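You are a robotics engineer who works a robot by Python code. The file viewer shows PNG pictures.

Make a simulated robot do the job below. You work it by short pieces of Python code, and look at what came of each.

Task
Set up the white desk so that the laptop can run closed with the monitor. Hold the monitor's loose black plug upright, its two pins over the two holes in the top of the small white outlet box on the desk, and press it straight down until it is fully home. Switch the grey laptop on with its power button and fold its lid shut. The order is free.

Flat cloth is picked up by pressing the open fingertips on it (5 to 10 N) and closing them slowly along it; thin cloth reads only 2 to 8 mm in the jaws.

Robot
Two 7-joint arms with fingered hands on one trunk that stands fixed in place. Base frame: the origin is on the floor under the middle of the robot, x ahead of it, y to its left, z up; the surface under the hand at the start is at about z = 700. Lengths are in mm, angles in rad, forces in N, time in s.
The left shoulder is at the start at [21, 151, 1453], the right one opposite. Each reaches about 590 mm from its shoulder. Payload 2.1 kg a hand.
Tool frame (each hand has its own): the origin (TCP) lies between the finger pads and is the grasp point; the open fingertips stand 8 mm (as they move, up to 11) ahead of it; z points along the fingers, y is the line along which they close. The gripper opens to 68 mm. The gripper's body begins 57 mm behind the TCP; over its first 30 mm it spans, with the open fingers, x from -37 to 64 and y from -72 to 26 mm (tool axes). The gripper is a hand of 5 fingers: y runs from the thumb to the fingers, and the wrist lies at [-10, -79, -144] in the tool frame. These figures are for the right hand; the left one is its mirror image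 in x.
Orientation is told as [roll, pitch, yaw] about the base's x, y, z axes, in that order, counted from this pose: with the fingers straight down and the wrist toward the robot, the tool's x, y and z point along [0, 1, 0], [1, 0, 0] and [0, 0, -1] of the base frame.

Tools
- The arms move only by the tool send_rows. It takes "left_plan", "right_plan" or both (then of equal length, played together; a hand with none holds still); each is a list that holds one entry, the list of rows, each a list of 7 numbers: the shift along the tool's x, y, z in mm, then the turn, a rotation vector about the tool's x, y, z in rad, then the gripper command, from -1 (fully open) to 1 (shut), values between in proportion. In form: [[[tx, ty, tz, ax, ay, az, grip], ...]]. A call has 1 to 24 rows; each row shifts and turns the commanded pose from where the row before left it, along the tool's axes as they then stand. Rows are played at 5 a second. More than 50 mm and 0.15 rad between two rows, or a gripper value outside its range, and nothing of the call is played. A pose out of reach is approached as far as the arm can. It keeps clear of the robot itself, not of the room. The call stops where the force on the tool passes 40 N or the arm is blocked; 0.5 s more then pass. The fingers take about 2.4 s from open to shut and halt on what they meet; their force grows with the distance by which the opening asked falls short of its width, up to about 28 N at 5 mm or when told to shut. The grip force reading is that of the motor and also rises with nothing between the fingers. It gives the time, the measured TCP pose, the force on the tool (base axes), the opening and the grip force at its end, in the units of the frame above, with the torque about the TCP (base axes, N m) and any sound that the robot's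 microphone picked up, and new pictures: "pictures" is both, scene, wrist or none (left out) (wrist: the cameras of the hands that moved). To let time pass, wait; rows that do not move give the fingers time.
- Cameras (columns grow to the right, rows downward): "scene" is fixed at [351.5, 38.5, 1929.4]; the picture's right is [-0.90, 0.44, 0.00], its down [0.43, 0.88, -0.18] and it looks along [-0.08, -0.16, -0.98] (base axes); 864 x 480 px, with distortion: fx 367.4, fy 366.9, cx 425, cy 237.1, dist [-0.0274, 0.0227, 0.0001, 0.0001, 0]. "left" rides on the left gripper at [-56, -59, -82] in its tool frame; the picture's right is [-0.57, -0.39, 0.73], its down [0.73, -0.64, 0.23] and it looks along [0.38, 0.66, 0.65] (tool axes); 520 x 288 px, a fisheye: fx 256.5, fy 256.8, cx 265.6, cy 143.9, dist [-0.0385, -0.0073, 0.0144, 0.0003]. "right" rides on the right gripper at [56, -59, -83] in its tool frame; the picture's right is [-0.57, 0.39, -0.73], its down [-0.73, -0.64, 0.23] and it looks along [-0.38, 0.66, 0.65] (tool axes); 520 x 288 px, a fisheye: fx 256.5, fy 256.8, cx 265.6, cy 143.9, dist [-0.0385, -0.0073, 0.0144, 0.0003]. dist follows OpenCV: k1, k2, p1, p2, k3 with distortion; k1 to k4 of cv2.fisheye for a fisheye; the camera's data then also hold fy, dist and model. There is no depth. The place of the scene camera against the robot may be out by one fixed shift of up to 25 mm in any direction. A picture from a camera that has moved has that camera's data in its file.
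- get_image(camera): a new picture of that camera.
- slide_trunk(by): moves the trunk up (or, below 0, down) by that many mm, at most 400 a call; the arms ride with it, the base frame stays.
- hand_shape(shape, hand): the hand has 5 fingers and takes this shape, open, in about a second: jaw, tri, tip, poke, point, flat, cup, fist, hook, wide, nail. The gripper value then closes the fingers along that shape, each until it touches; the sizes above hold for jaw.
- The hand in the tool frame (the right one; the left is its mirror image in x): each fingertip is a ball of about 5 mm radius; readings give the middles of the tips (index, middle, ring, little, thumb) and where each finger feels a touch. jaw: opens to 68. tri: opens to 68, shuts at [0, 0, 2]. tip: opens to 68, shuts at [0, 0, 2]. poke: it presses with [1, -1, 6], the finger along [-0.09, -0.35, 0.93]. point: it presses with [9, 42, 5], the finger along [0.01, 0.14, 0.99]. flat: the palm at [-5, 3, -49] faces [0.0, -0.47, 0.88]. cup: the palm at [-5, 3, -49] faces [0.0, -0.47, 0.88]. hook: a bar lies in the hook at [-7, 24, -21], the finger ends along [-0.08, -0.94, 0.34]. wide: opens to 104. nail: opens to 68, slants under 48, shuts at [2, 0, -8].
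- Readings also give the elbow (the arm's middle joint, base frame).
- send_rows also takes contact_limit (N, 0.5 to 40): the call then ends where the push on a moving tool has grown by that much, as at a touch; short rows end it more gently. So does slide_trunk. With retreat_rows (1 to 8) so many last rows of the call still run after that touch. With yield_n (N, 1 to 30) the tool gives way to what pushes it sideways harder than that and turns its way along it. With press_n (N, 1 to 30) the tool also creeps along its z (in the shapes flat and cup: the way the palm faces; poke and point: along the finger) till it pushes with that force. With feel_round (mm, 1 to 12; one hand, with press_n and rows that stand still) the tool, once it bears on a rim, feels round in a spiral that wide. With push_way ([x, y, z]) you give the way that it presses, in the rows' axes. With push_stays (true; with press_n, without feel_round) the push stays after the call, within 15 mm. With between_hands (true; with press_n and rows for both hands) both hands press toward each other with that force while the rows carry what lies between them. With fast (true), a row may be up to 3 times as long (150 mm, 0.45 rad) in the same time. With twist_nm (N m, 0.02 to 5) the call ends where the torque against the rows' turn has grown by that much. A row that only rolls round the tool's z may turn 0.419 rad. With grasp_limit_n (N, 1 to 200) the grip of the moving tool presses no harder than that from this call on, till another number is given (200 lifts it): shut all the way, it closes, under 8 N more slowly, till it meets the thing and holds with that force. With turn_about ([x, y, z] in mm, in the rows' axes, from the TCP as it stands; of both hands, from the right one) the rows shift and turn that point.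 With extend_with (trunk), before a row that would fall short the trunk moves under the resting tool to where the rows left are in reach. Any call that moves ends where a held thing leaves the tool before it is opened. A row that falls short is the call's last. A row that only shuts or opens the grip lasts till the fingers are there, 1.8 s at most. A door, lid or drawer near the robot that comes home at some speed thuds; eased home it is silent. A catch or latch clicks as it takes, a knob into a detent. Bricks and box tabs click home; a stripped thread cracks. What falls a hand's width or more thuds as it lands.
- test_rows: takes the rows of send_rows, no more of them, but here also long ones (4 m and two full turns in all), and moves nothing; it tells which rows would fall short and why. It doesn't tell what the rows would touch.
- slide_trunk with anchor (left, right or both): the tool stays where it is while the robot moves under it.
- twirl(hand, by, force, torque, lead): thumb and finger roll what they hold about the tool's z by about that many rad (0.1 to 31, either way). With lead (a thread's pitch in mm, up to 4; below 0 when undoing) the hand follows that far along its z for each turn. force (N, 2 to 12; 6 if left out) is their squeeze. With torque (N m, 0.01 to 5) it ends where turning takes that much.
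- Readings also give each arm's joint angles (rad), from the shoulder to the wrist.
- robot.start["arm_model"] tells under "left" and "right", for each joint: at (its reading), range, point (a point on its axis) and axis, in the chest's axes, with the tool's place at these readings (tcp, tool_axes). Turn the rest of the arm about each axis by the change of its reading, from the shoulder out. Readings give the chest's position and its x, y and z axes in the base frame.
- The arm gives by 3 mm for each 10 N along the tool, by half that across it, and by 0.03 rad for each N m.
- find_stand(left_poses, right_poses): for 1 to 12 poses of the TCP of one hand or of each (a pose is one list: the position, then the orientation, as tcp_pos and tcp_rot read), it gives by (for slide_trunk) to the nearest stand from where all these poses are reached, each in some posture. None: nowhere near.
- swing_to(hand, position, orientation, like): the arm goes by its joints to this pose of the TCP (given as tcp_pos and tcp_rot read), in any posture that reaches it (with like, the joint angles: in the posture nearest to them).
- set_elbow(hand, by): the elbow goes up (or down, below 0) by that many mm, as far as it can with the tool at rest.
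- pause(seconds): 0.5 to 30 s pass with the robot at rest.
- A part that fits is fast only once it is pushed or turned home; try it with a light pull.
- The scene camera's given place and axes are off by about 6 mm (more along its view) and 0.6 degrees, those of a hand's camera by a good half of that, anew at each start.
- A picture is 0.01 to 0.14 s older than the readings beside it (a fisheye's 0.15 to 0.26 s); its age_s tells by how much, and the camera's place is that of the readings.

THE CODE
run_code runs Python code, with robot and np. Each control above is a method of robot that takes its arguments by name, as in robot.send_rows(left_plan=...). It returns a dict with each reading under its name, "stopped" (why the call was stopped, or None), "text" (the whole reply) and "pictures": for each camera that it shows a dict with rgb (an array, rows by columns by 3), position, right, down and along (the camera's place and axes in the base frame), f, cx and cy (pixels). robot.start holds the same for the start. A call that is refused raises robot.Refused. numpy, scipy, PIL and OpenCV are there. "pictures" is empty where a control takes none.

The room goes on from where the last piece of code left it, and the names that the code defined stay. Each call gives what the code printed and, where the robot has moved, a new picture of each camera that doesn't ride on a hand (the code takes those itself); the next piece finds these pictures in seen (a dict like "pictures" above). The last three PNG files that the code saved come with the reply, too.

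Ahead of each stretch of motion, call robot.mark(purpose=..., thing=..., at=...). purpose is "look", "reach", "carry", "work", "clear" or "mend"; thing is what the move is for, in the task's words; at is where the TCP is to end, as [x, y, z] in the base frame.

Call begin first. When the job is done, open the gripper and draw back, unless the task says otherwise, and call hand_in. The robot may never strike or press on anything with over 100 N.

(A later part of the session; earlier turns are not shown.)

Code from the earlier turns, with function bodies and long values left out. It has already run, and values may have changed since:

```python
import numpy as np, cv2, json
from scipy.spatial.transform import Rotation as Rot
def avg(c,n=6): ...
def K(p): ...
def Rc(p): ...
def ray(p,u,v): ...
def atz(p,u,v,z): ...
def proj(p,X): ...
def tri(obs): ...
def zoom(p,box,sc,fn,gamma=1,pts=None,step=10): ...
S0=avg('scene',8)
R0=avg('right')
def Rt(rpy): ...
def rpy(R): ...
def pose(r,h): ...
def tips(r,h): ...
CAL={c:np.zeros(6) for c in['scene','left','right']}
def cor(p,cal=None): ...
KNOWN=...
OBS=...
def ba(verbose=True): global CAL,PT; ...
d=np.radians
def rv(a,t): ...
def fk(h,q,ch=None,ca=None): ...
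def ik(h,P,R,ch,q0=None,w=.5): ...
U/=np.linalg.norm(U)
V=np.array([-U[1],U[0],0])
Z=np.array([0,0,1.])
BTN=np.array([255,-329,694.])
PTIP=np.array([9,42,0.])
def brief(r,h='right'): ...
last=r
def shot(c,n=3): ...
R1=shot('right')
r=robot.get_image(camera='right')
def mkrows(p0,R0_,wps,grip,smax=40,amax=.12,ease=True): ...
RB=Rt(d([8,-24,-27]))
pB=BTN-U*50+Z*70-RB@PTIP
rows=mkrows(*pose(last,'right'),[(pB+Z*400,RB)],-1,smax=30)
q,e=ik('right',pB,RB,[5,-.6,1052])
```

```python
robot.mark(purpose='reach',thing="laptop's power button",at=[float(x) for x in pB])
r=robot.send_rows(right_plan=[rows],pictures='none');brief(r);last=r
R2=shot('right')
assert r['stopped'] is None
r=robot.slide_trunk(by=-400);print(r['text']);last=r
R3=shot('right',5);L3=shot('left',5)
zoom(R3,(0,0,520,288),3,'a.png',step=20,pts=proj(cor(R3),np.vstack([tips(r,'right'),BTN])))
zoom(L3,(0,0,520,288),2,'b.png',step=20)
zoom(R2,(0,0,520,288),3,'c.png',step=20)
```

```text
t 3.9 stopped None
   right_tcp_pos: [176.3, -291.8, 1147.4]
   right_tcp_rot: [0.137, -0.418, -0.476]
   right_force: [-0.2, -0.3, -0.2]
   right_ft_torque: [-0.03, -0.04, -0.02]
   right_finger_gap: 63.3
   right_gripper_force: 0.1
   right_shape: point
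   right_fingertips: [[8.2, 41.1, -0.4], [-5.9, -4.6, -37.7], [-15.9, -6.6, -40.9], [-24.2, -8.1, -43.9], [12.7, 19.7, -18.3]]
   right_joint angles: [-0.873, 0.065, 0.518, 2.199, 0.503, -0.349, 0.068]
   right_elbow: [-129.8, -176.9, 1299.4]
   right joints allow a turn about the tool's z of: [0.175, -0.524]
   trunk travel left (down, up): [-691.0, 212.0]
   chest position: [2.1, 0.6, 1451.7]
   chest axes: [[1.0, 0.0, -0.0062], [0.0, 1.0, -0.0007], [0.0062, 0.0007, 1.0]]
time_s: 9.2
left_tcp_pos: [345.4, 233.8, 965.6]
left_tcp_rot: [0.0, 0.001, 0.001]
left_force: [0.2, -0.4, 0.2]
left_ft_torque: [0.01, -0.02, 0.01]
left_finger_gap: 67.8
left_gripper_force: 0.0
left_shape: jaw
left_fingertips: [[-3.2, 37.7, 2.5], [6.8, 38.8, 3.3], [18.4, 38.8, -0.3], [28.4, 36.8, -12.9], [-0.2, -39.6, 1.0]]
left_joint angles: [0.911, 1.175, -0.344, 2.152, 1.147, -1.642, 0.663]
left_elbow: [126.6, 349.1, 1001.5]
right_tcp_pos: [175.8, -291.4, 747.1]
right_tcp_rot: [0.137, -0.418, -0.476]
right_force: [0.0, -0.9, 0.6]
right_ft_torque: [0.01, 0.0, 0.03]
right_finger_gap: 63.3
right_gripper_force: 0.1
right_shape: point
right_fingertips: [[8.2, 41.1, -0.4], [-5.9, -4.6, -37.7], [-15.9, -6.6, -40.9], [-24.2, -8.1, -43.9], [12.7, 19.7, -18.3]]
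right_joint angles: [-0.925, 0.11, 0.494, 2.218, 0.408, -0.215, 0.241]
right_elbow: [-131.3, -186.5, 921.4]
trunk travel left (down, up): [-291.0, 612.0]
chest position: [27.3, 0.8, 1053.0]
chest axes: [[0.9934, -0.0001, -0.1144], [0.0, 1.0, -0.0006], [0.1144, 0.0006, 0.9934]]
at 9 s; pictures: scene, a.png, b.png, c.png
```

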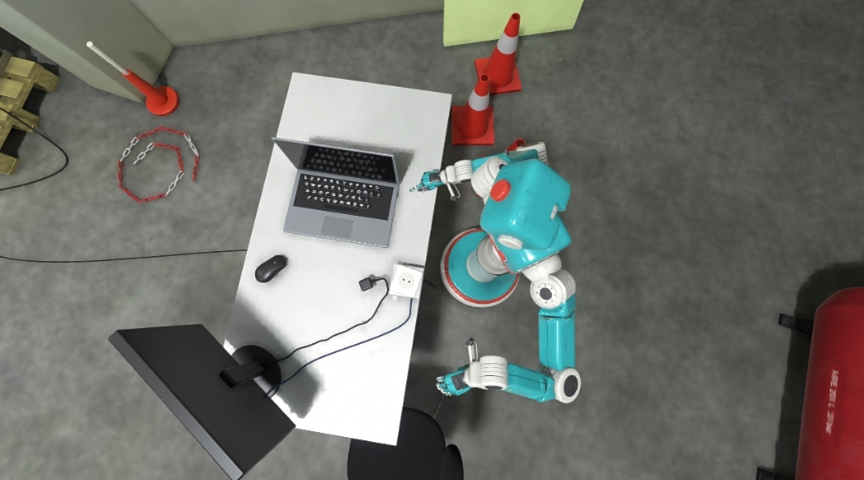

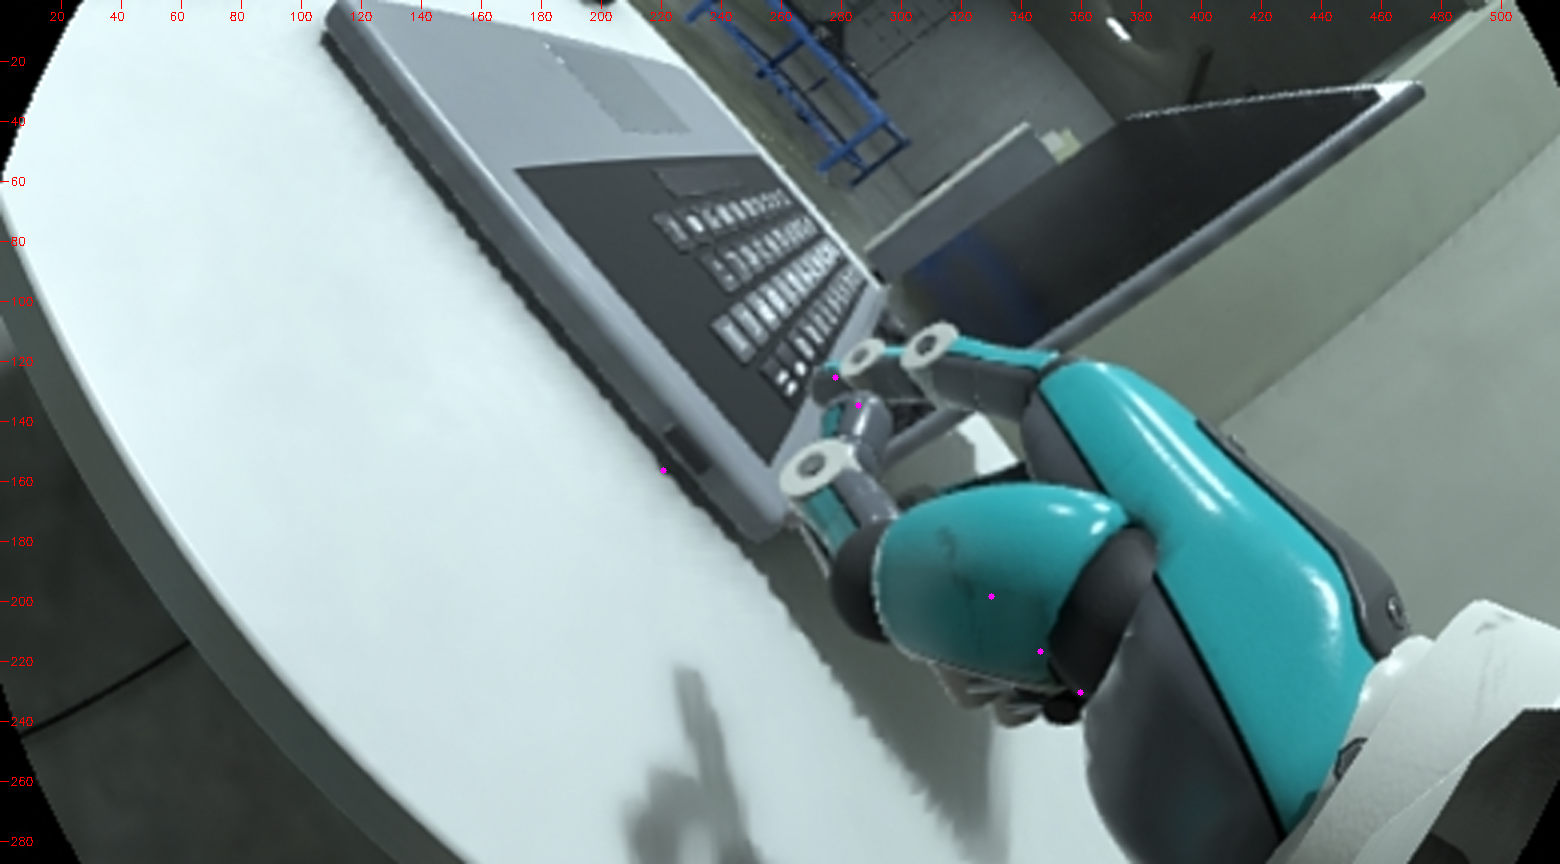

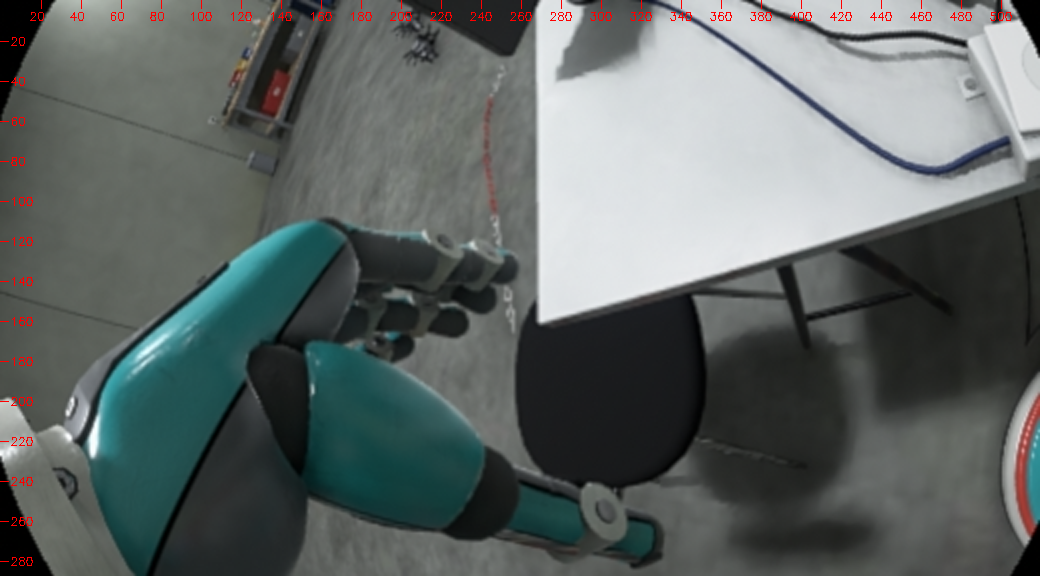

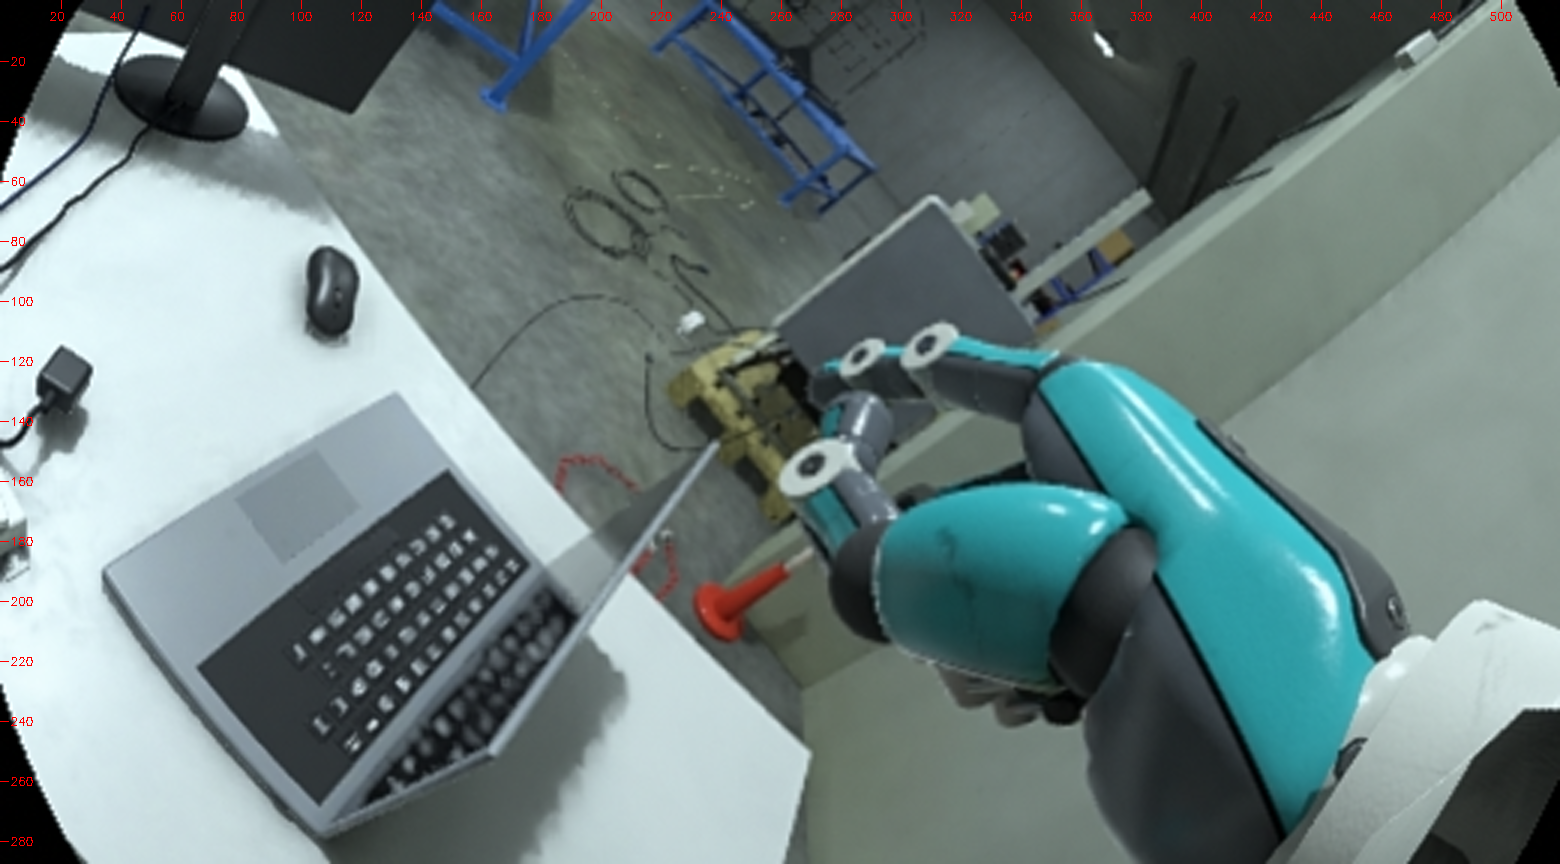

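```python
zoom(R3,(200,110,300,190),12,'a.png',gamma=.7)
zoom(R2,(0,105,190,288),7,'b.png',gamma=.8)
S1=shot('scene',6)
zoom(S1,(380,160,470,215),12,'c.png',pts=proj(cor(S1),tips(last,'right')))
```

```text
at 9 s; pictures: a.png, b.png, c.png
```

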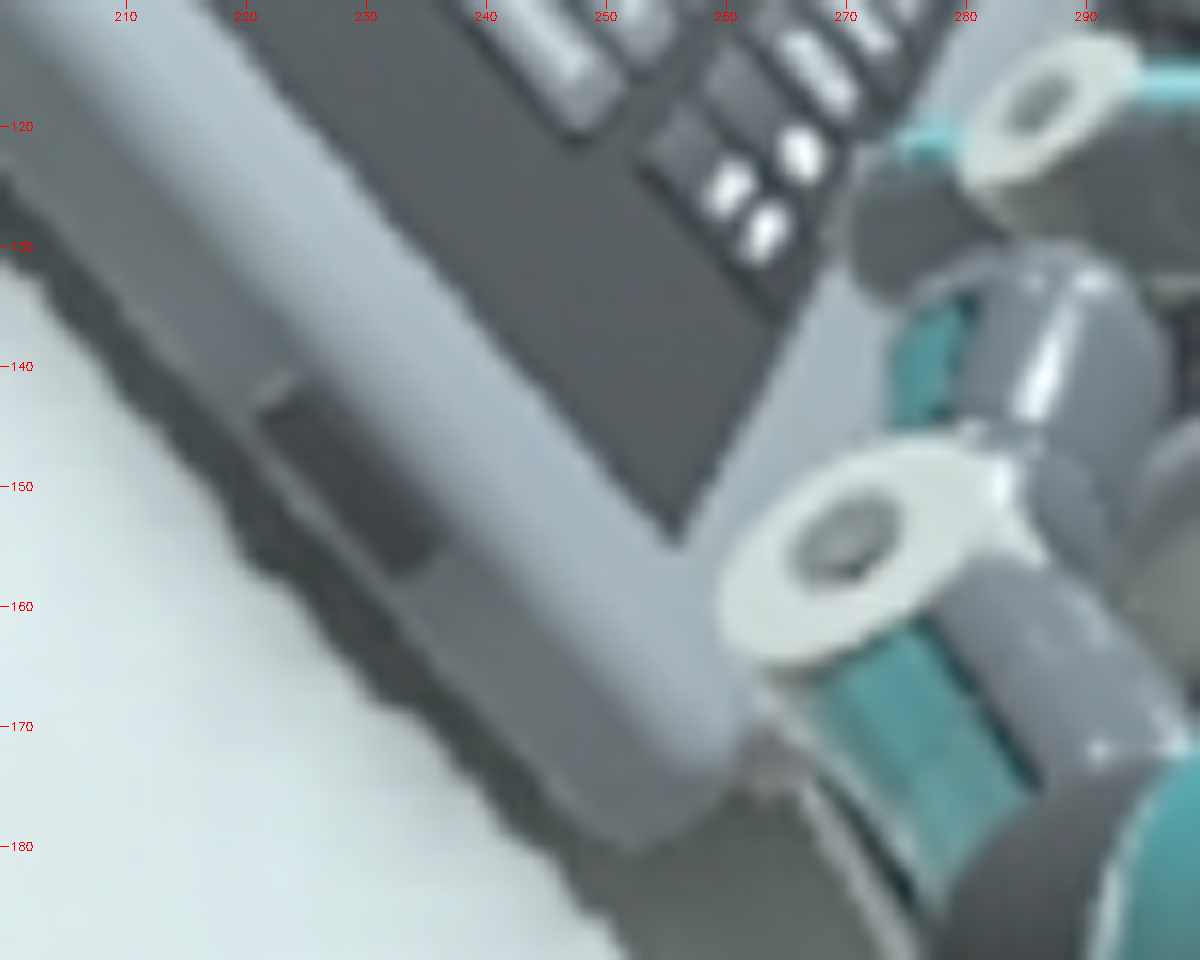

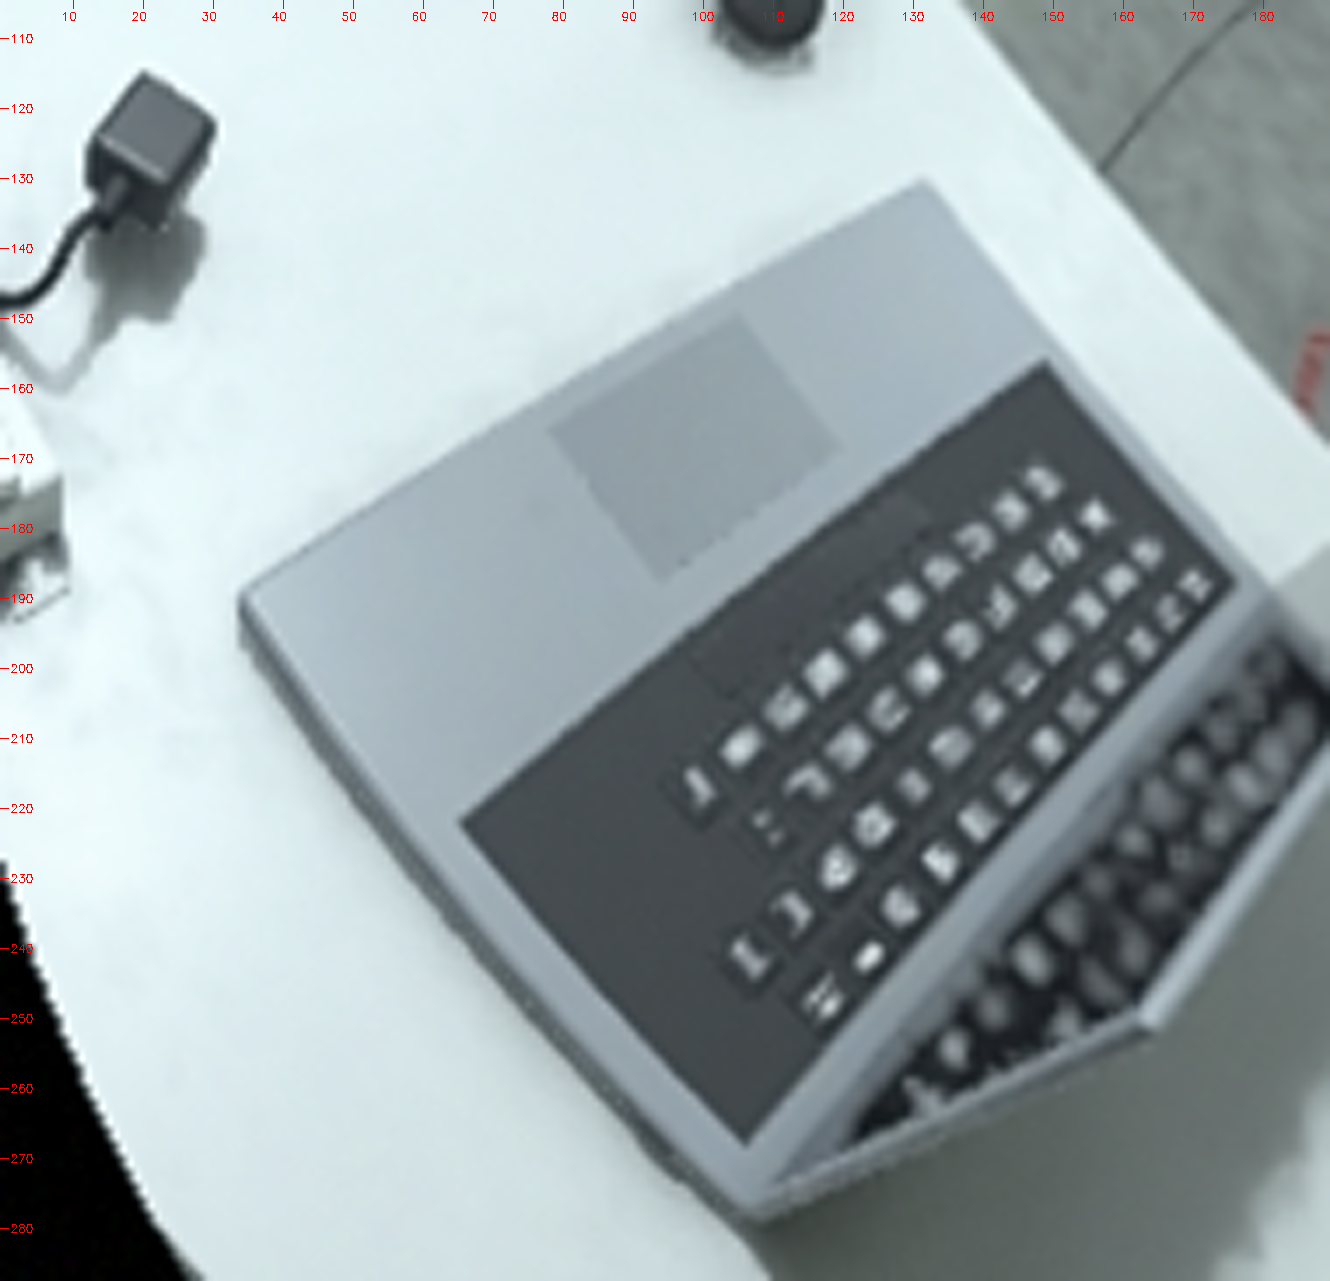

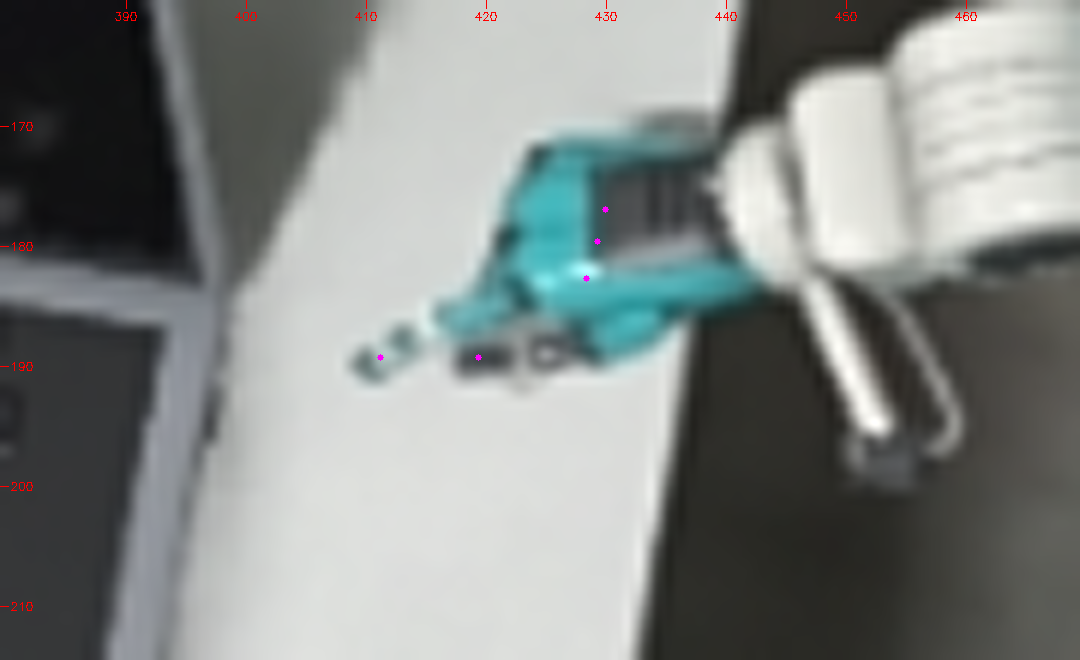

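```python
t3=tips(last,'right')
KNOWN+=[(S1,t3[0],410.6,189.6,.6),(R3,t3[0],277.3,127.8,1.8)]
OBS['kfn']+=[(R2,65.2,222),(R3,170.6,56.6)]
OBS['kbn']+=[(R2,106.2,268.2),(R3,256,155.3)]
OBS['kff']+=[(R2,149,155.8),(R3,253,51,1)]
OBS['kbf']+=[(R2,176,187.6)]
OBS['tp1']+=[(R2,94,187.7),(R3,207.5,43.7,1)]
OBS['tp2']+=[(R2,120,168.7),(R3,230.5,43.5,1)]
OBS['lfn']+=[(R2,33.7,189.3,1)]
OBS['lff']+=[(R2,131.7,129.7,1)]
OBS['ltn']+=[(R2,164,251),(R3,474,29,1.5)]
OBS['ltf']+=[(R2,239,146,1)]
OBS['dc']+=[(L3,268.7,161.3)]
OBS['plugtop']+=[(R2,21.4,122.5)]
OBS['btn']=[(R3,228.2,149.8),(R2,93.3,270,1),(S0,397.4,193.7,.7),(R0,89,214.5,1)]
ba()
B=np.array([U,V,Z]).T
for n in ['btn','kbn','kfn','lfn','lff','ltn','ltf']: print(n,PT[n]@B)
def atplane(p,u,v,n,c):
    o,dd=ray(cor(p),u,v);return o+dd*(c-o@n)/(dd@n)
for uv in [(220.7,144),(232.5,157.7),(236,154.5),(224.5,141),(240,168),(238.0,170.5),(236,172.5),(244,163)]:
    print(uv,atplane(R3,*uv,U,PT['btn']@U)@B)
```

```text
cost 27.28009531610665 173
{'scene': array([26.884, 13.986,  9.808,  4.412, -4.559,  1.626]), 'left': array([ 2.073,  1.613,  1.771, -1.881,  4.68 ,  4.253]), 'right': array([-0.732, -2.984, -7.101,  0.545,  3.276,  2.495])}
plugtop [477.2 -91.4 739.6] [(-0.1, -0.1), (0.2, -0.7), (0.3, 0.1), (0.0, 0.4)]
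h1 [361.  -51.9 736.6] [(0.1, 0.1), (0.0, 0.0), (-0.0, 0.0)]
h2 [347.8 -38.2 736.6] [(0.2, -0.0), (0.1, -0.0), (-0.0, -0.1)]
lfn [ 364.  -174.5  712.3] [(-0.4, -0.2), (-0.3, -0.1), (-0.2, 0.3)]
lff [ 657.  -379.8  712.2] [(0.1, -0.3), (0.1, -0.5), (-0.1, 0.7)]
kfn [ 324.8 -257.2  712. ] [(-0.3, -0.1), (0.0, 0.0), (-0.3, 0.3), (0.2, -0.2)]
kbn [ 256.2 -354.7  712.4] [(-0.0, 0.0), (0.3, 0.1), (-0.2, 0.0), (-0.0, 0.0)]
kff [ 594.2 -447.1  712.4] [(-0.1, 0.0), (0.3, -0.2), (-0.3, 0.4), (0.1, 0.3)]
kbf [ 525.4 -542.8  712.4] [(0.1, 0.4), (0.3, -0.2), (0.1, 0.4)]
tp1 [ 428.6 -308.9  712.2] [(-0.0, -0.1), (0.1, -0.4), (-0.0, 0.4), (0.3, -0.3)]
tp2 [ 509.9 -365.8  712.4] [(-0.1, -0.1), (0.2, -0.3), (-0.4, 0.3), (0.3, 0.6)]
ltn [ 230.8 -364.3  937.4] [(-0.1, -0.4), (0.2, -0.0), (-0.2, 0.1), (0.3, -0.6)]
ltf [ 523.1 -567.9  937.6] [(0.2, 0.2), (0.5, -0.1), (-0.8, 1.2)]
dc [599.3 393.4 699.9] [(0.0, -0.1), (-0.1, 0.1), (0.0, -0.1)]
o1 [ 355.2 -102.   728.9] [(-0.3, -0.0), (-0.2, 0.0)]
btn [ 252.6 -326.5  705.5] [(0.2, 0.2), (-1.2, -2.8), (0.6, 0.3), (0.0, 0.5)]
[(-0.5, 1.1), (-0.5, -0.2), (-0.3, 0.4), (-0.8, -1.3), (1.5, -1.2), (0.2, 0.4), (0.4, -0.4), (-0.1, 0.7), (0.4, -0.8), (-1.6, -0.4), (0.4, 0.1), (-0.4, -0.1), (-0.1, 0.6), (0.9, -0.6), (0.4, 0.3), (0.4, -1.7)]
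btn [ 394.348 -122.175  705.45 ]
kbn [ 413.407 -143.219  712.414]
kfn [413.645 -23.966 711.954]
lfn [398.208  66.272 712.299]
lff [755.958  66.385 712.244]
ltn [ 398.216 -165.645  937.378]
ltf [ 754.387 -164.473  937.559]
(220.7, 144) [ 394.348 -114.306  703.793]
(232.5, 157.7) [ 394.348 -129.334  703.575]
(236, 154.5) [ 394.348 -129.039  708.047]
(224.5, 141) [ 394.348 -114.439  708.315]
(240, 168) [ 394.348 -140.098  702.347]
(238.0, 170.5) [ 394.348 -140.795  699.273]
(236, 172.5) [ 394.348 -141.153  696.485]
(244, 163) [ 394.348 -138.735  708.358]
at 9 s; pictures: none, as the robot has not moved
```

```python
p3,R3t=pose(last,'right')
def toolpt(p,u,v,pp,RR,ax,val):
    X=atplane(p,u,v,RR[:,ax],RR[:,ax]@pp+val);return (X-pp)@RR
for x in [12,15,18,20]:
    print(x,toolpt(R3,270,154.5,p3,R3t,0,x),toolpt(R3,260,161,p3,R3t,0,x),toolpt(R3,266,176,p3,R3t,0,x-10),toolpt(R3,278,200,p3,R3t,0,x-6))
print((tri([(cor(R3),270,154.5),(cor(S1),423,191.3)])[0]-p3)@R3t)
hp=np.array([[12,5,-16],[18,5,-16],[6,5,-16],[12,-10,-30],[-6,10,-28],[-25,8,-35],[56,-59,-83],[-38,27,-55]])
for a in [(8,-24,-27),(8,-14,-27),(0,-12,-27),(-10,-12,-10),(-20,-10,10),(-25,-8,25)]:
    R=Rt(d(a));p=PT['btn']-U*5-R@PTIP
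    print(a,(R@[.01,.14,.99])@B,((hp-PTIP)@R.T)[:,2].round(),robot.test_rows(right_plan=[mkrows(p3,R3t,[(p,R)],-1)])['text'][:200])
```

```text
12 [ 12.      8.836 -13.588] [12.     5.898 -9.029] [ 2.     7.028 -4.341] [  6.    -13.573 -24.372]
15 [ 15.      4.174 -18.208] [ 15.      1.422 -13.938] [ 5.     3.276 -8.638] [  9.    -16.445 -27.863]
18 [ 18.     -0.489 -22.827] [ 18.     -3.054 -18.848] [  8.     -0.477 -12.935] [ 12.    -19.318 -31.353]
20 [ 20.     -3.597 -25.907] [ 20.     -6.038 -22.121] [ 10.     -2.978 -15.799] [ 14.    -21.233 -33.68 ]
[ 14.575   5.409 -16.884]
(8, -24, -27) [ 0.5    0.22  -0.837] [-0.  1. -1.  6. 10. 14. 40. 38.] every row is in reach
right fingertips at the last pose, as now bent (base frame): [[248.0, -322.0, 704.0], [188.0, -314.0, 717.0], [182.0, -323.0, 718.0], [177.0, -329.0, 720.0], [224.0, -309.0, 712.
(8, -14, -27) [ 0.348  0.198 -0.916] [ 7.  8.  6. 17. 17. 21. 62. 43.] every row is in reach
right fingertips at the last pose, as now bent (base frame): [[248.0, -322.0, 704.0], [191.0, -316.0, 727.0], [185.0, -324.0, 728.0], [180.0, -331.0, 730.0], [226.0, -310.0, 717.
(0, -12, -27) [ 0.338  0.058 -0.939] [ 8.  8.  8. 19. 21. 27. 60. 51.] every row is in reach
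right fingertips at the last pose, as now bent (base frame): [[248.0, -322.0, 704.0], [194.0, -311.0, 731.0], [188.0, -319.0, 734.0], [183.0, -326.0, 737.0], [227.0, -308.0, 717.
(-10, -12, -10) [ 0.377 -0.003 -0.926] [ 7.  6.  8. 18. 23. 32. 51. 58.] every row is in reach
right fingertips at the last pose, as now bent (base frame): [[248.0, -322.0, 704.0], [194.0, -321.0, 733.0], [190.0, -330.0, 738.0], [187.0, -337.0, 742.0], [225.0, -312.0, 716.
(-20, -10, 10) [ 0.445 -0.02  -0.895] [ 7.  5.  9. 18. 25. 38. 43. 64.] every row is in reach
right fingertips at the last pose, as now bent (base frame): [[248.0, -322.0, 704.0], [196.0, -332.0, 736.0], [196.0, -341.0, 742.0], [195.0, -348.0, 747.0], [223.0, -317.0, 716.
(-25, -8, 25) [ 0.487  0.025 -0.873] [ 8.  5. 10. 18. 27. 41. 41. 67.] every row is in reach
right fingertips at the last pose, as now bent (base frame): [[248.0, -322.0, 704.0], [200.0, -342.0, 738.0], [202.0, -350.0, 744.0], [203.0, -356.0, 750.0], [223.0, -323.0, 716.
at 9 s; pictures: scene
```

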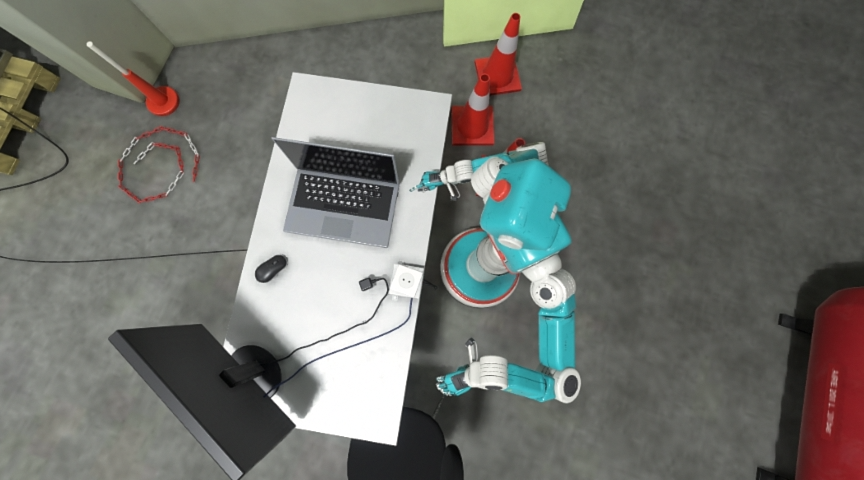

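```python
PTIP=np.array([8.7,41.5,0.])
RB=Rt(d([6,-12,-27]))
tipT=B@[373,-122,712]
pT=tipT-RB@PTIP
robot.mark(purpose='reach',thing="laptop's power button",at=[float(x) for x in pT])
p0,R0t=pose(last,'right')
rows=mkrows(p0,R0t,[(pT+(p0-pT)*.15,RB,-1,4),(pT,RB,-1,2)],-1)
r=robot.send_rows(right_plan=[rows],pictures='none');brief(r);last=r
print(tips(r,'right')@B)
R4=shot('right',5)
zoom(R4,(200,70,340,190),8,'a.png',gamma=.7,pts=proj(cor(R4),np.vstack([tips(r,'right')[0],PT['btn'],PT['kbn']])))
zoom(R4,(0,0,520,288),3,'b.png',step=20,pts=proj(cor(R4),np.array([PT[n] for n in['kfn','kff','lfn','kbf']])))
```

```text
t 11.2 stopped None
   right_tcp_pos: [194.9, -302.9, 700.9]
   right_tcp_rot: [0.107, -0.214, -0.465]
   right_force: [-0.1, -0.1, -0.6]
   right_ft_torque: [-0.03, 0.02, -0.02]
   right_finger_gap: 63.3
   right_gripper_force: 0.0
   right_shape: point
   right_fingertips: [[8.2, 41.1, -0.4], [-5.9, -4.6, -37.7], [-15.9, -6.6, -40.9], [-24.2, -8.1, -43.9], [12.7, 19.7, -18.3]]
   right_joint angles: [-0.712, 0.227, 0.459, 2.044, 0.396, -0.48, 0.262]
   right_elbow: [-93.7, -211.0, 888.2]
   right joints allow a turn about the tool's z of: [0.349, -4.887]
   trunk travel left (down, up): [-291.0, 612.0]
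   chest position: [27.6, 0.7, 1053.0]
   chest axes: [[0.9934, 0.0, -0.1146], [0.0, 1.0, -0.0004], [0.1146, 0.0004, 0.9934]]
[[ 371.796 -122.153  710.873]
 [ 322.777 -147.601  735.937]
 [ 321.904 -158.126  737.578]
 [ 321.268 -166.887  739.308]
 [ 346.894 -123.245  724.189]]
at 11 s; pictures: scene, a.png, b.png
```

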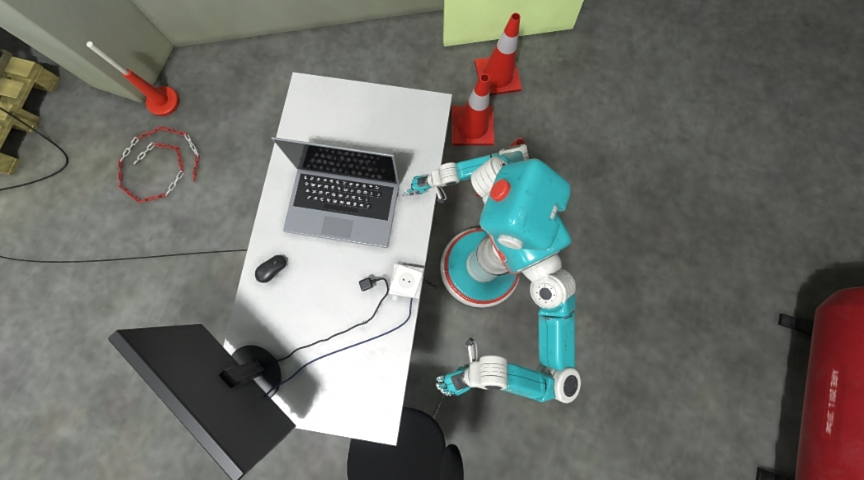

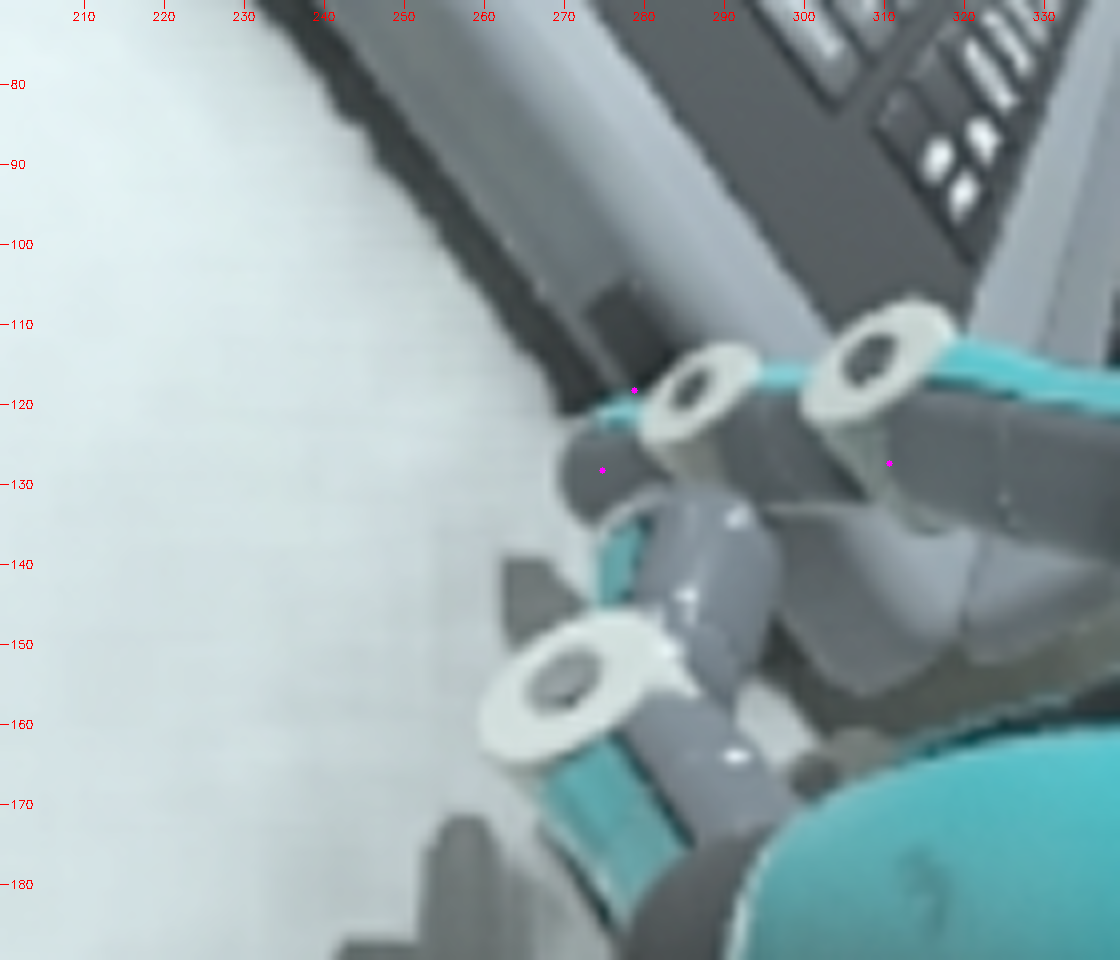

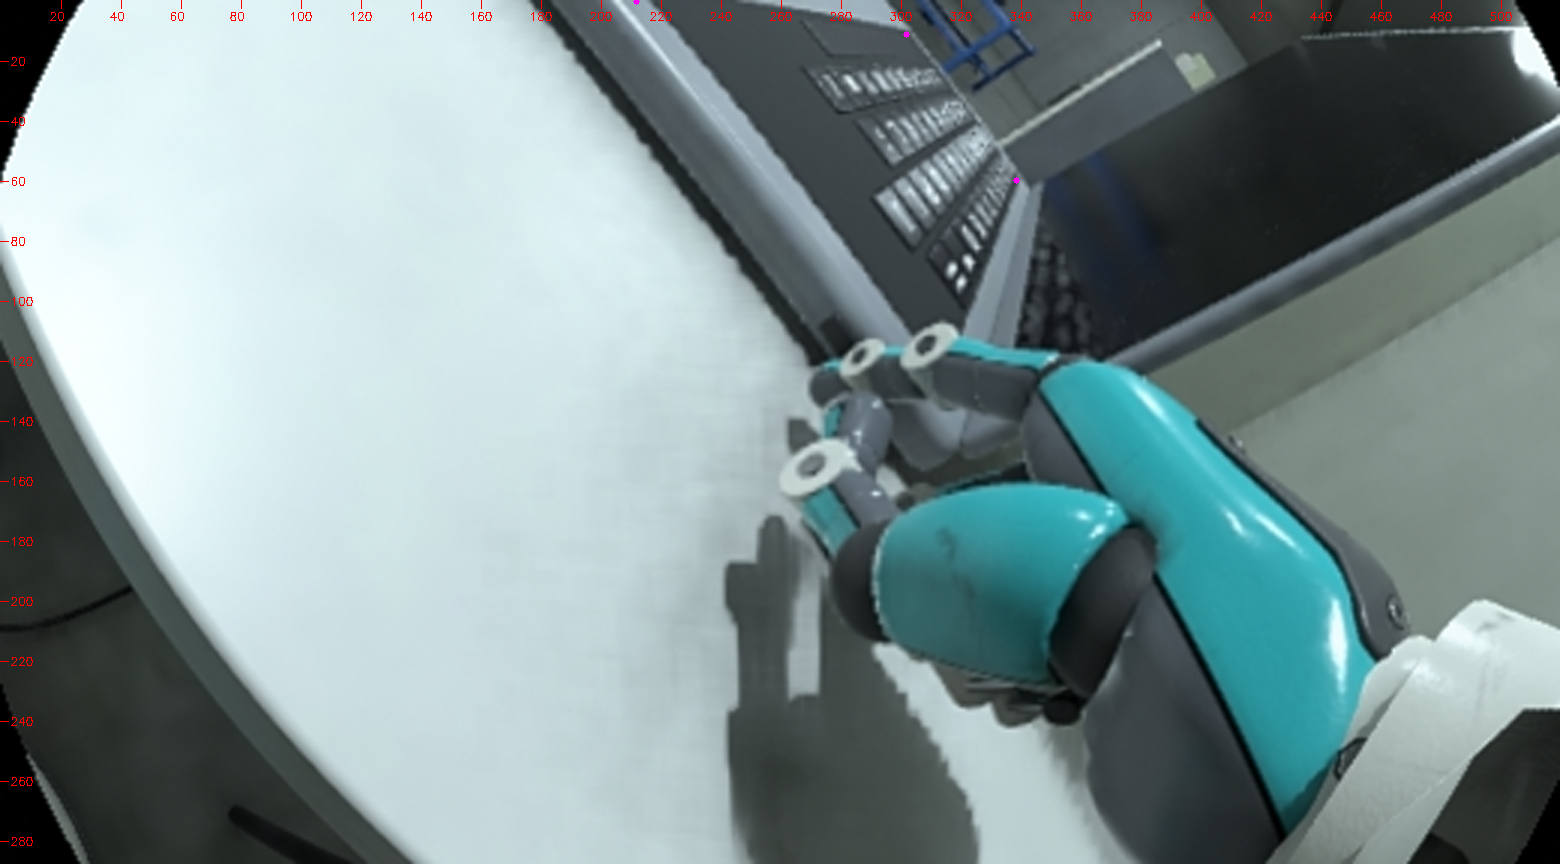

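```python
OBS['bc']=[(R3,220.7,144),(R4,272.3,108.8)]
OBS['key1']=[(R3,247.7,122.2),(R4,304.3,84)]
OBS['key2']=[(R3,252.4,124),(R4,308.4,85.7)]
OBS['kff']+=[(R4,303,10.5,1)]
OBS['btn']=[(R3,228.2,149.8),(S0,397.4,193.7,.7),(R0,89,214.5,1)]
ba(False);print(CAL)
for n in ['btn','bc','key1','key2','kbn','kfn','lfn','lff','ltn','ltf','dc','plugtop','h1']: print(n,PT[n]@B,[tuple((proj(cor(o[0]),PT[n])[0]-o[1:3]).round(1).tolist()) for o in OBS[n]])
for u in [394,396,398]:
    print(u,atplane(R4,272.3,108.8,U,u)@B,atplane(R4,278,105,U,u)@B,atplane(R3,220.7,144,U,u)@B,atplane(R3,224.5,141,U,u)@B,atplane(R4,263,100,U,u+1.5)@B)
```

```text
{'scene': array([27.278, 14.586, 10.109,  5.209, -5.341,  1.157]), 'left': array([ 2.041,  1.652,  1.81 , -1.529,  4.903,  4.03 ]), 'right': array([-0.536, -2.722, -5.207,  1.067,  2.296,  1.162])}
btn [ 396.451 -122.42   704.451] [(0.0, -0.0), (0.2, 0.3), (0.4, 0.4)]
bc [ 379.19  -113.51   712.722] [(0.1, -0.7), (-0.1, 0.5)]
key1 [ 421.83  -116.075  723.943] [(-0.1, -0.7), (0.0, 0.6)]
key2 [ 435.151 -120.469  721.502] [(-0.2, -1.2), (0.0, 1.0)]
kbn [ 414.546 -143.594  711.88 ] [(-0.1, 0.0), (0.3, 0.1), (-0.4, -0.0), (0.0, 0.1)]
kfn [414.586 -24.591 711.363] [(-0.3, -0.2), (0.1, 0.1), (-0.5, 0.3), (0.2, -0.2)]
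lfn [398.959  65.701 711.733] [(-0.5, -0.2), (-0.3, -0.1), (-0.3, 0.3)]
lff [756.523  66.233 711.677] [(0.2, -0.3), (0.2, -0.5), (-0.2, 0.6)]
ltn [ 399.508 -166.01   936.786] [(-0.3, -0.4), (0.2, 0.1), (-0.4, 0.1), (0.8, -0.6)]
ltf [ 755.175 -164.369  936.963] [(0.2, 0.3), (0.6, -0.0), (-0.8, 1.2)]
dc [264.686 665.719 700.255] [(0.0, -0.0), (-0.1, 0.1), (0.0, -0.1)]
plugtop [443.936 198.827 738.32 ] [(-0.2, -0.2), (0.2, -0.7), (0.3, 0.1), (-0.1, 0.4)]
h1 [325.969 164.488 735.085] [(0.1, 0.1), (-0.0, 0.0), (-0.0, 0.0)]
394 [ 394.    -114.867  705.666] [ 394.    -114.877  710.492] [ 394.    -114.644  704.099] [ 394.    -114.771  708.575] [ 395.5   -106.892  703.37 ]
396 [ 396.   -115.08  704.68] [ 396.    -115.09   709.572] [ 396.    -114.75   702.991] [ 396.    -114.879  707.515] [ 397.5   -106.995  702.363]
398 [ 398.    -115.293  703.694] [ 398.    -115.303  708.651] [ 398.    -114.856  701.883] [ 398.    -114.987  706.456] [ 399.5   -107.098  701.356]
at 11 s; pictures: none, as the robot has not moved
```

```python
for n in['bc','key1','key2']: OBS.pop(n)
ba(False)
p0,R0t=pose(last,'right');t0=tips(last,'right')[0]@B
def tp(u,v,z): return p0+B@(np.array([u,v,z])-t0)
robot.mark(purpose='work',thing="laptop's power button",at=[float(x) for x in tp(393,-122.3,706.5)])
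rows=mkrows(p0,R0t,[(tp(381,-122.3,706.8),R0t,-1,2),(tp(387,-122.3,706.8),R0t,-1,2),(tp(402,-122.3,706.8),R0t,-1,15),(tp(386,-122.3,708),R0t,-1,3)],-1)
r=robot.send_rows(right_plan=[rows],contact_limit=4.5,retreat_rows=3,pictures='none');brief(r);last=r
print(tips(r,'right')@B)
R5=shot('right',3)
zoom(R5,(0,0,520,288),3,'b.png',step=20,pts=proj(cor(R5),np.array([PT[n] for n in['kfn','kff','btn','kbf']])))
```

```text
t 15.6 stopped None
   right_tcp_pos: [200.9, -304.3, 699.9]
   right_tcp_rot: [0.107, -0.214, -0.465]
   right_force: [0.5, 0.4, 0.2]
   right_ft_torque: [-0.01, 0.01, 0.02]
   right_finger_gap: 0.0
   right_gripper_force: 0.1
   right_shape: point
   right_fingertips: [[9.6, 45.0, -1.1], [-5.9, -4.6, -37.7], [-15.9, -6.6, -40.9], [-24.2, -8.1, -43.9], [12.7, 19.7, -18.3]]
   right_joint angles: [-0.686, 0.237, 0.454, 2.019, 0.396, -0.483, 0.262]
   right_elbow: [-87.8, -214.4, 888.8]
   right joints allow a turn about the tool's z of: [0.349, -5.061]
   a touch in row 14; it went on from row 20
   trunk travel left (down, up): [-291.0, 613.0]
   chest position: [27.7, 0.6, 1053.0]
   chest axes: [[0.9934, 0.0, -0.1146], [-0.0001, 1.0, -0.0004], [0.1146, 0.0004, 0.9934]]
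   heard: click
[[ 380.911 -118.019  711.527]
 [ 328.493 -145.301  734.937]
 [ 327.62  -155.826  736.578]
 [ 326.984 -164.586  738.308]
 [ 352.61  -120.945  723.189]]
at 16 s; pictures: scene, b.png
```

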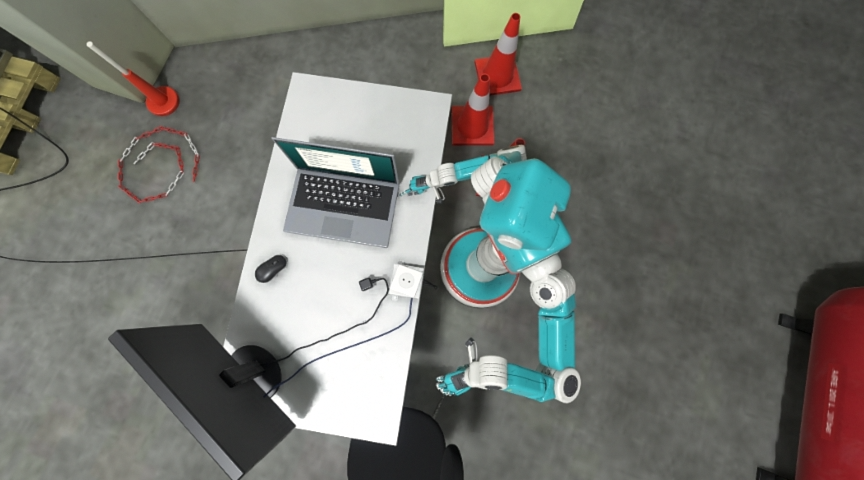

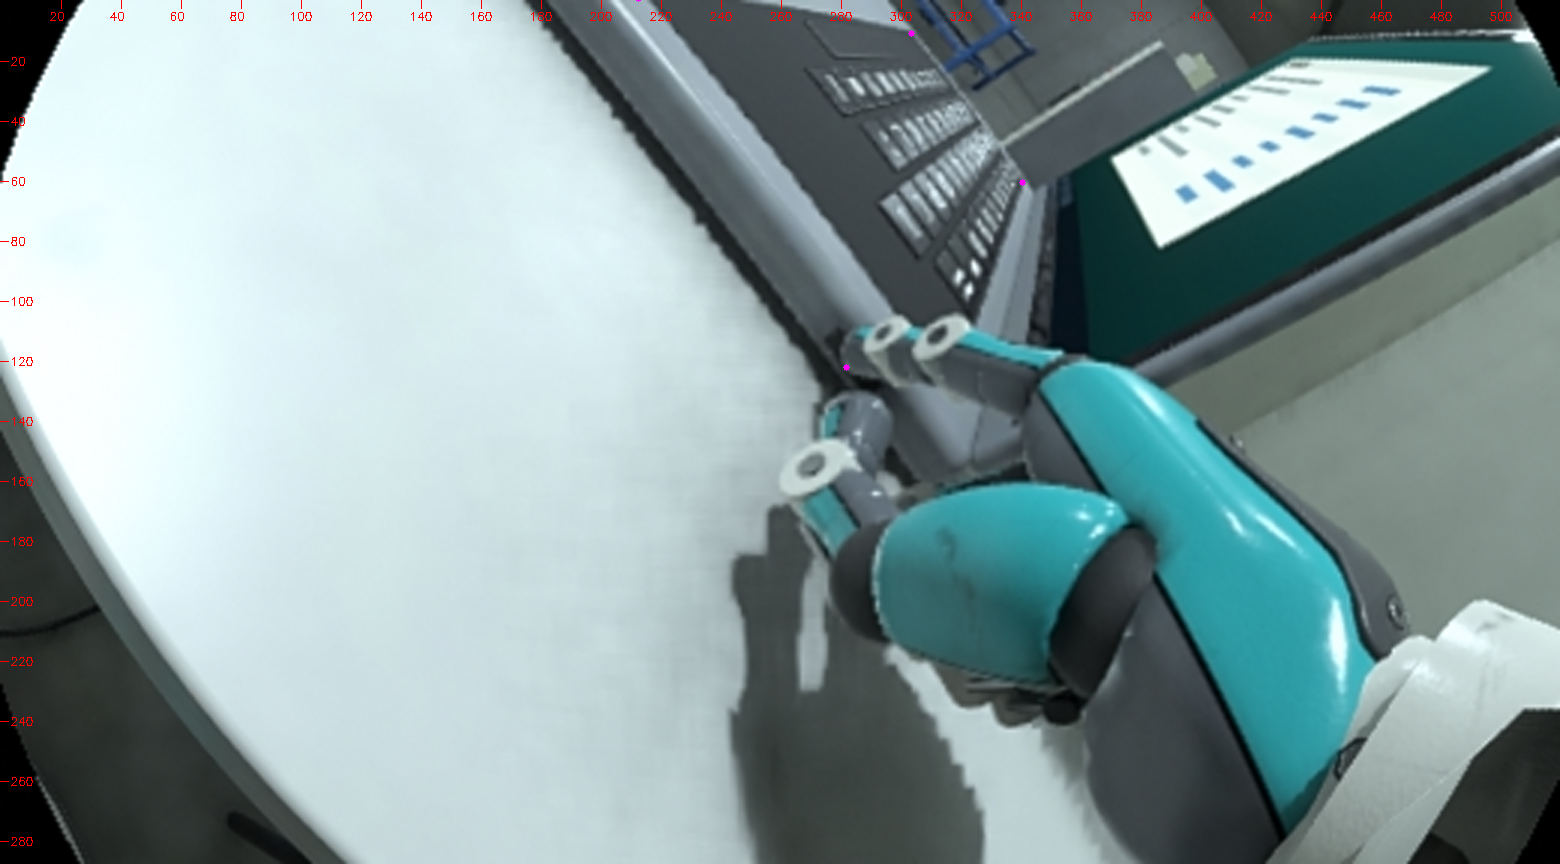

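```python
for uv in [(323,157),(337,148),(318,158),(400,120),(400,114),(510,52),(510,60)]: print(uv,atplane(R5,*uv,U,399.5)@B)
for uv in [(319,150),(324,152),(340,146),(307,156),(322,135)]: print(uv,atplane(R4,*uv,U,399.5)@B)
def RL(roll,pitch=0,yaw=-37): return Rt(d([roll,pitch,yaw]))
from scipy.interpolate import CubicSpline
from scipy.spatial.transform import Slerp
def curve(p0,R0_,wps,n,grip,ease=True):
    P=np.array([p0]+[w[0] for w in wps]);Rs=Rot.from_matrix([R0_]+[w[1] for w in wps])
    ds=np.maximum(np.linalg.norm(np.diff(P,axis=0),axis=1),[300*(Rs[i].inv()*Rs[i+1]).magnitude() for i in range(len(P)-1)])
    sK=np.r_[0,np.cumsum(ds)];sK/=sK[-1];cs=CubicSpline(sK,P,bc_type='natural');sl=Slerp(sK,Rs)
    w=np.ones(n)
    if ease and n>=5: w[0]=.5;w[-1]=.35;w[-2]=.7
    t=np.clip(np.cumsum(w)/w.sum(),0,1)
    W=[(cs(x),sl(x).as_matrix(),grip,1) for x in t]
    return mkrows(p0,R0_,W,grip),W
p0,R0t=pose(last,'right')
rows,W=curve(p0,R0t,[(B@[332,-170,790],RL(10,-8,-30)),(B@[385,-218,892],RL(16,-3,-34)),(B@[525,-205,915],RL(20))],13,-1)
for w in W: print((w[0]@B).round(),((w[0]+w[1]@[10,45,0])@B).round(),((w[0]+w[1]@[56,-59,-83])@B).round())
print(np.abs(np.array(rows)).max(0))
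print(robot.test_rows(right_plan=[rows+mkrows(W[-1][0],W[-1][1],[(B@[525,-20,865],RL(12),-1,2),(B@[525,45,727],RL(0),-1,2)],-1)])['text'])
```

```text
(323, 157) [ 399.5   -157.587  712.375]
(337, 148) [ 399.5   -156.399  724.189]
(318, 158) [ 399.5   -156.604  708.946]
(400, 120) [ 399.5   -159.668  769.256]
(400, 114) [ 399.5   -156.231  771.031]
(510, 52) [ 399.5   -158.192  860.467]
(510, 60) [ 399.5   -162.668  858.273]
(319, 150) [ 399.5   -156.319  713.429]
(324, 152) [ 399.5   -159.317  715.651]
(340, 146) [ 399.5   -160.789  727.772]
(307, 156) [ 399.5   -156.168  703.283]
(322, 135) [ 399.5   -147.891  721.46 ]
[ 337. -139.  714.] [ 379. -123.  725.] [ 256. -104.  790.]
[ 333. -150.  743.] [ 375. -135.  753.] [ 254. -115.  821.]
[ 331. -162.  773.] [ 374. -148.  781.] [ 255. -128.  853.]
[ 334. -176.  802.] [ 377. -162.  810.] [ 260. -142.  886.]
[ 342. -190.  832.] [ 386. -178.  839.] [ 271. -157.  918.]
[ 355. -204.  859.] [ 399. -192.  866.] [ 286. -172.  948.]
[ 373. -214.  882.] [ 418. -203.  888.] [ 307. -184.  973.]
[ 396. -220.  899.] [ 441. -210.  904.] [ 333. -191.  991.]
[ 424. -221.  909.] [ 469. -211.  913.] [ 362. -192. 1003.]
[ 455. -218.  914.] [ 500. -209.  918.] [ 394. -190. 1009.]
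[ 489. -212.  915.] [ 534. -204.  919.] [ 429. -185. 1011.]
[ 513. -208.  915.] [ 558. -199.  919.] [ 454. -181. 1012.]
[ 525. -205.  915.] [ 570. -197.  918.] [ 467. -179. 1012.]
[ 9.432 33.353 31.061  0.021  0.025  0.022  1.   ]
right hand would fall short: row 17 (row 17: joint 1, 2 at its end (1 is at the shoulder); short by 64.0 mm and 0.087 rad; another posture of the arm reaches the last pose; with extend_with the robot looks for a place from which the rows are in reach)
right fingertips at the last pose, as now bent (base frame): [[497.0, -288.0, 727.0], [448.0, -269.0, 763.0], [441.0, -276.0, 766.0], [435.0, -282.0, 769.0], [478.0, -270.0, 743.0]]
at 16 s; pictures: scene
```

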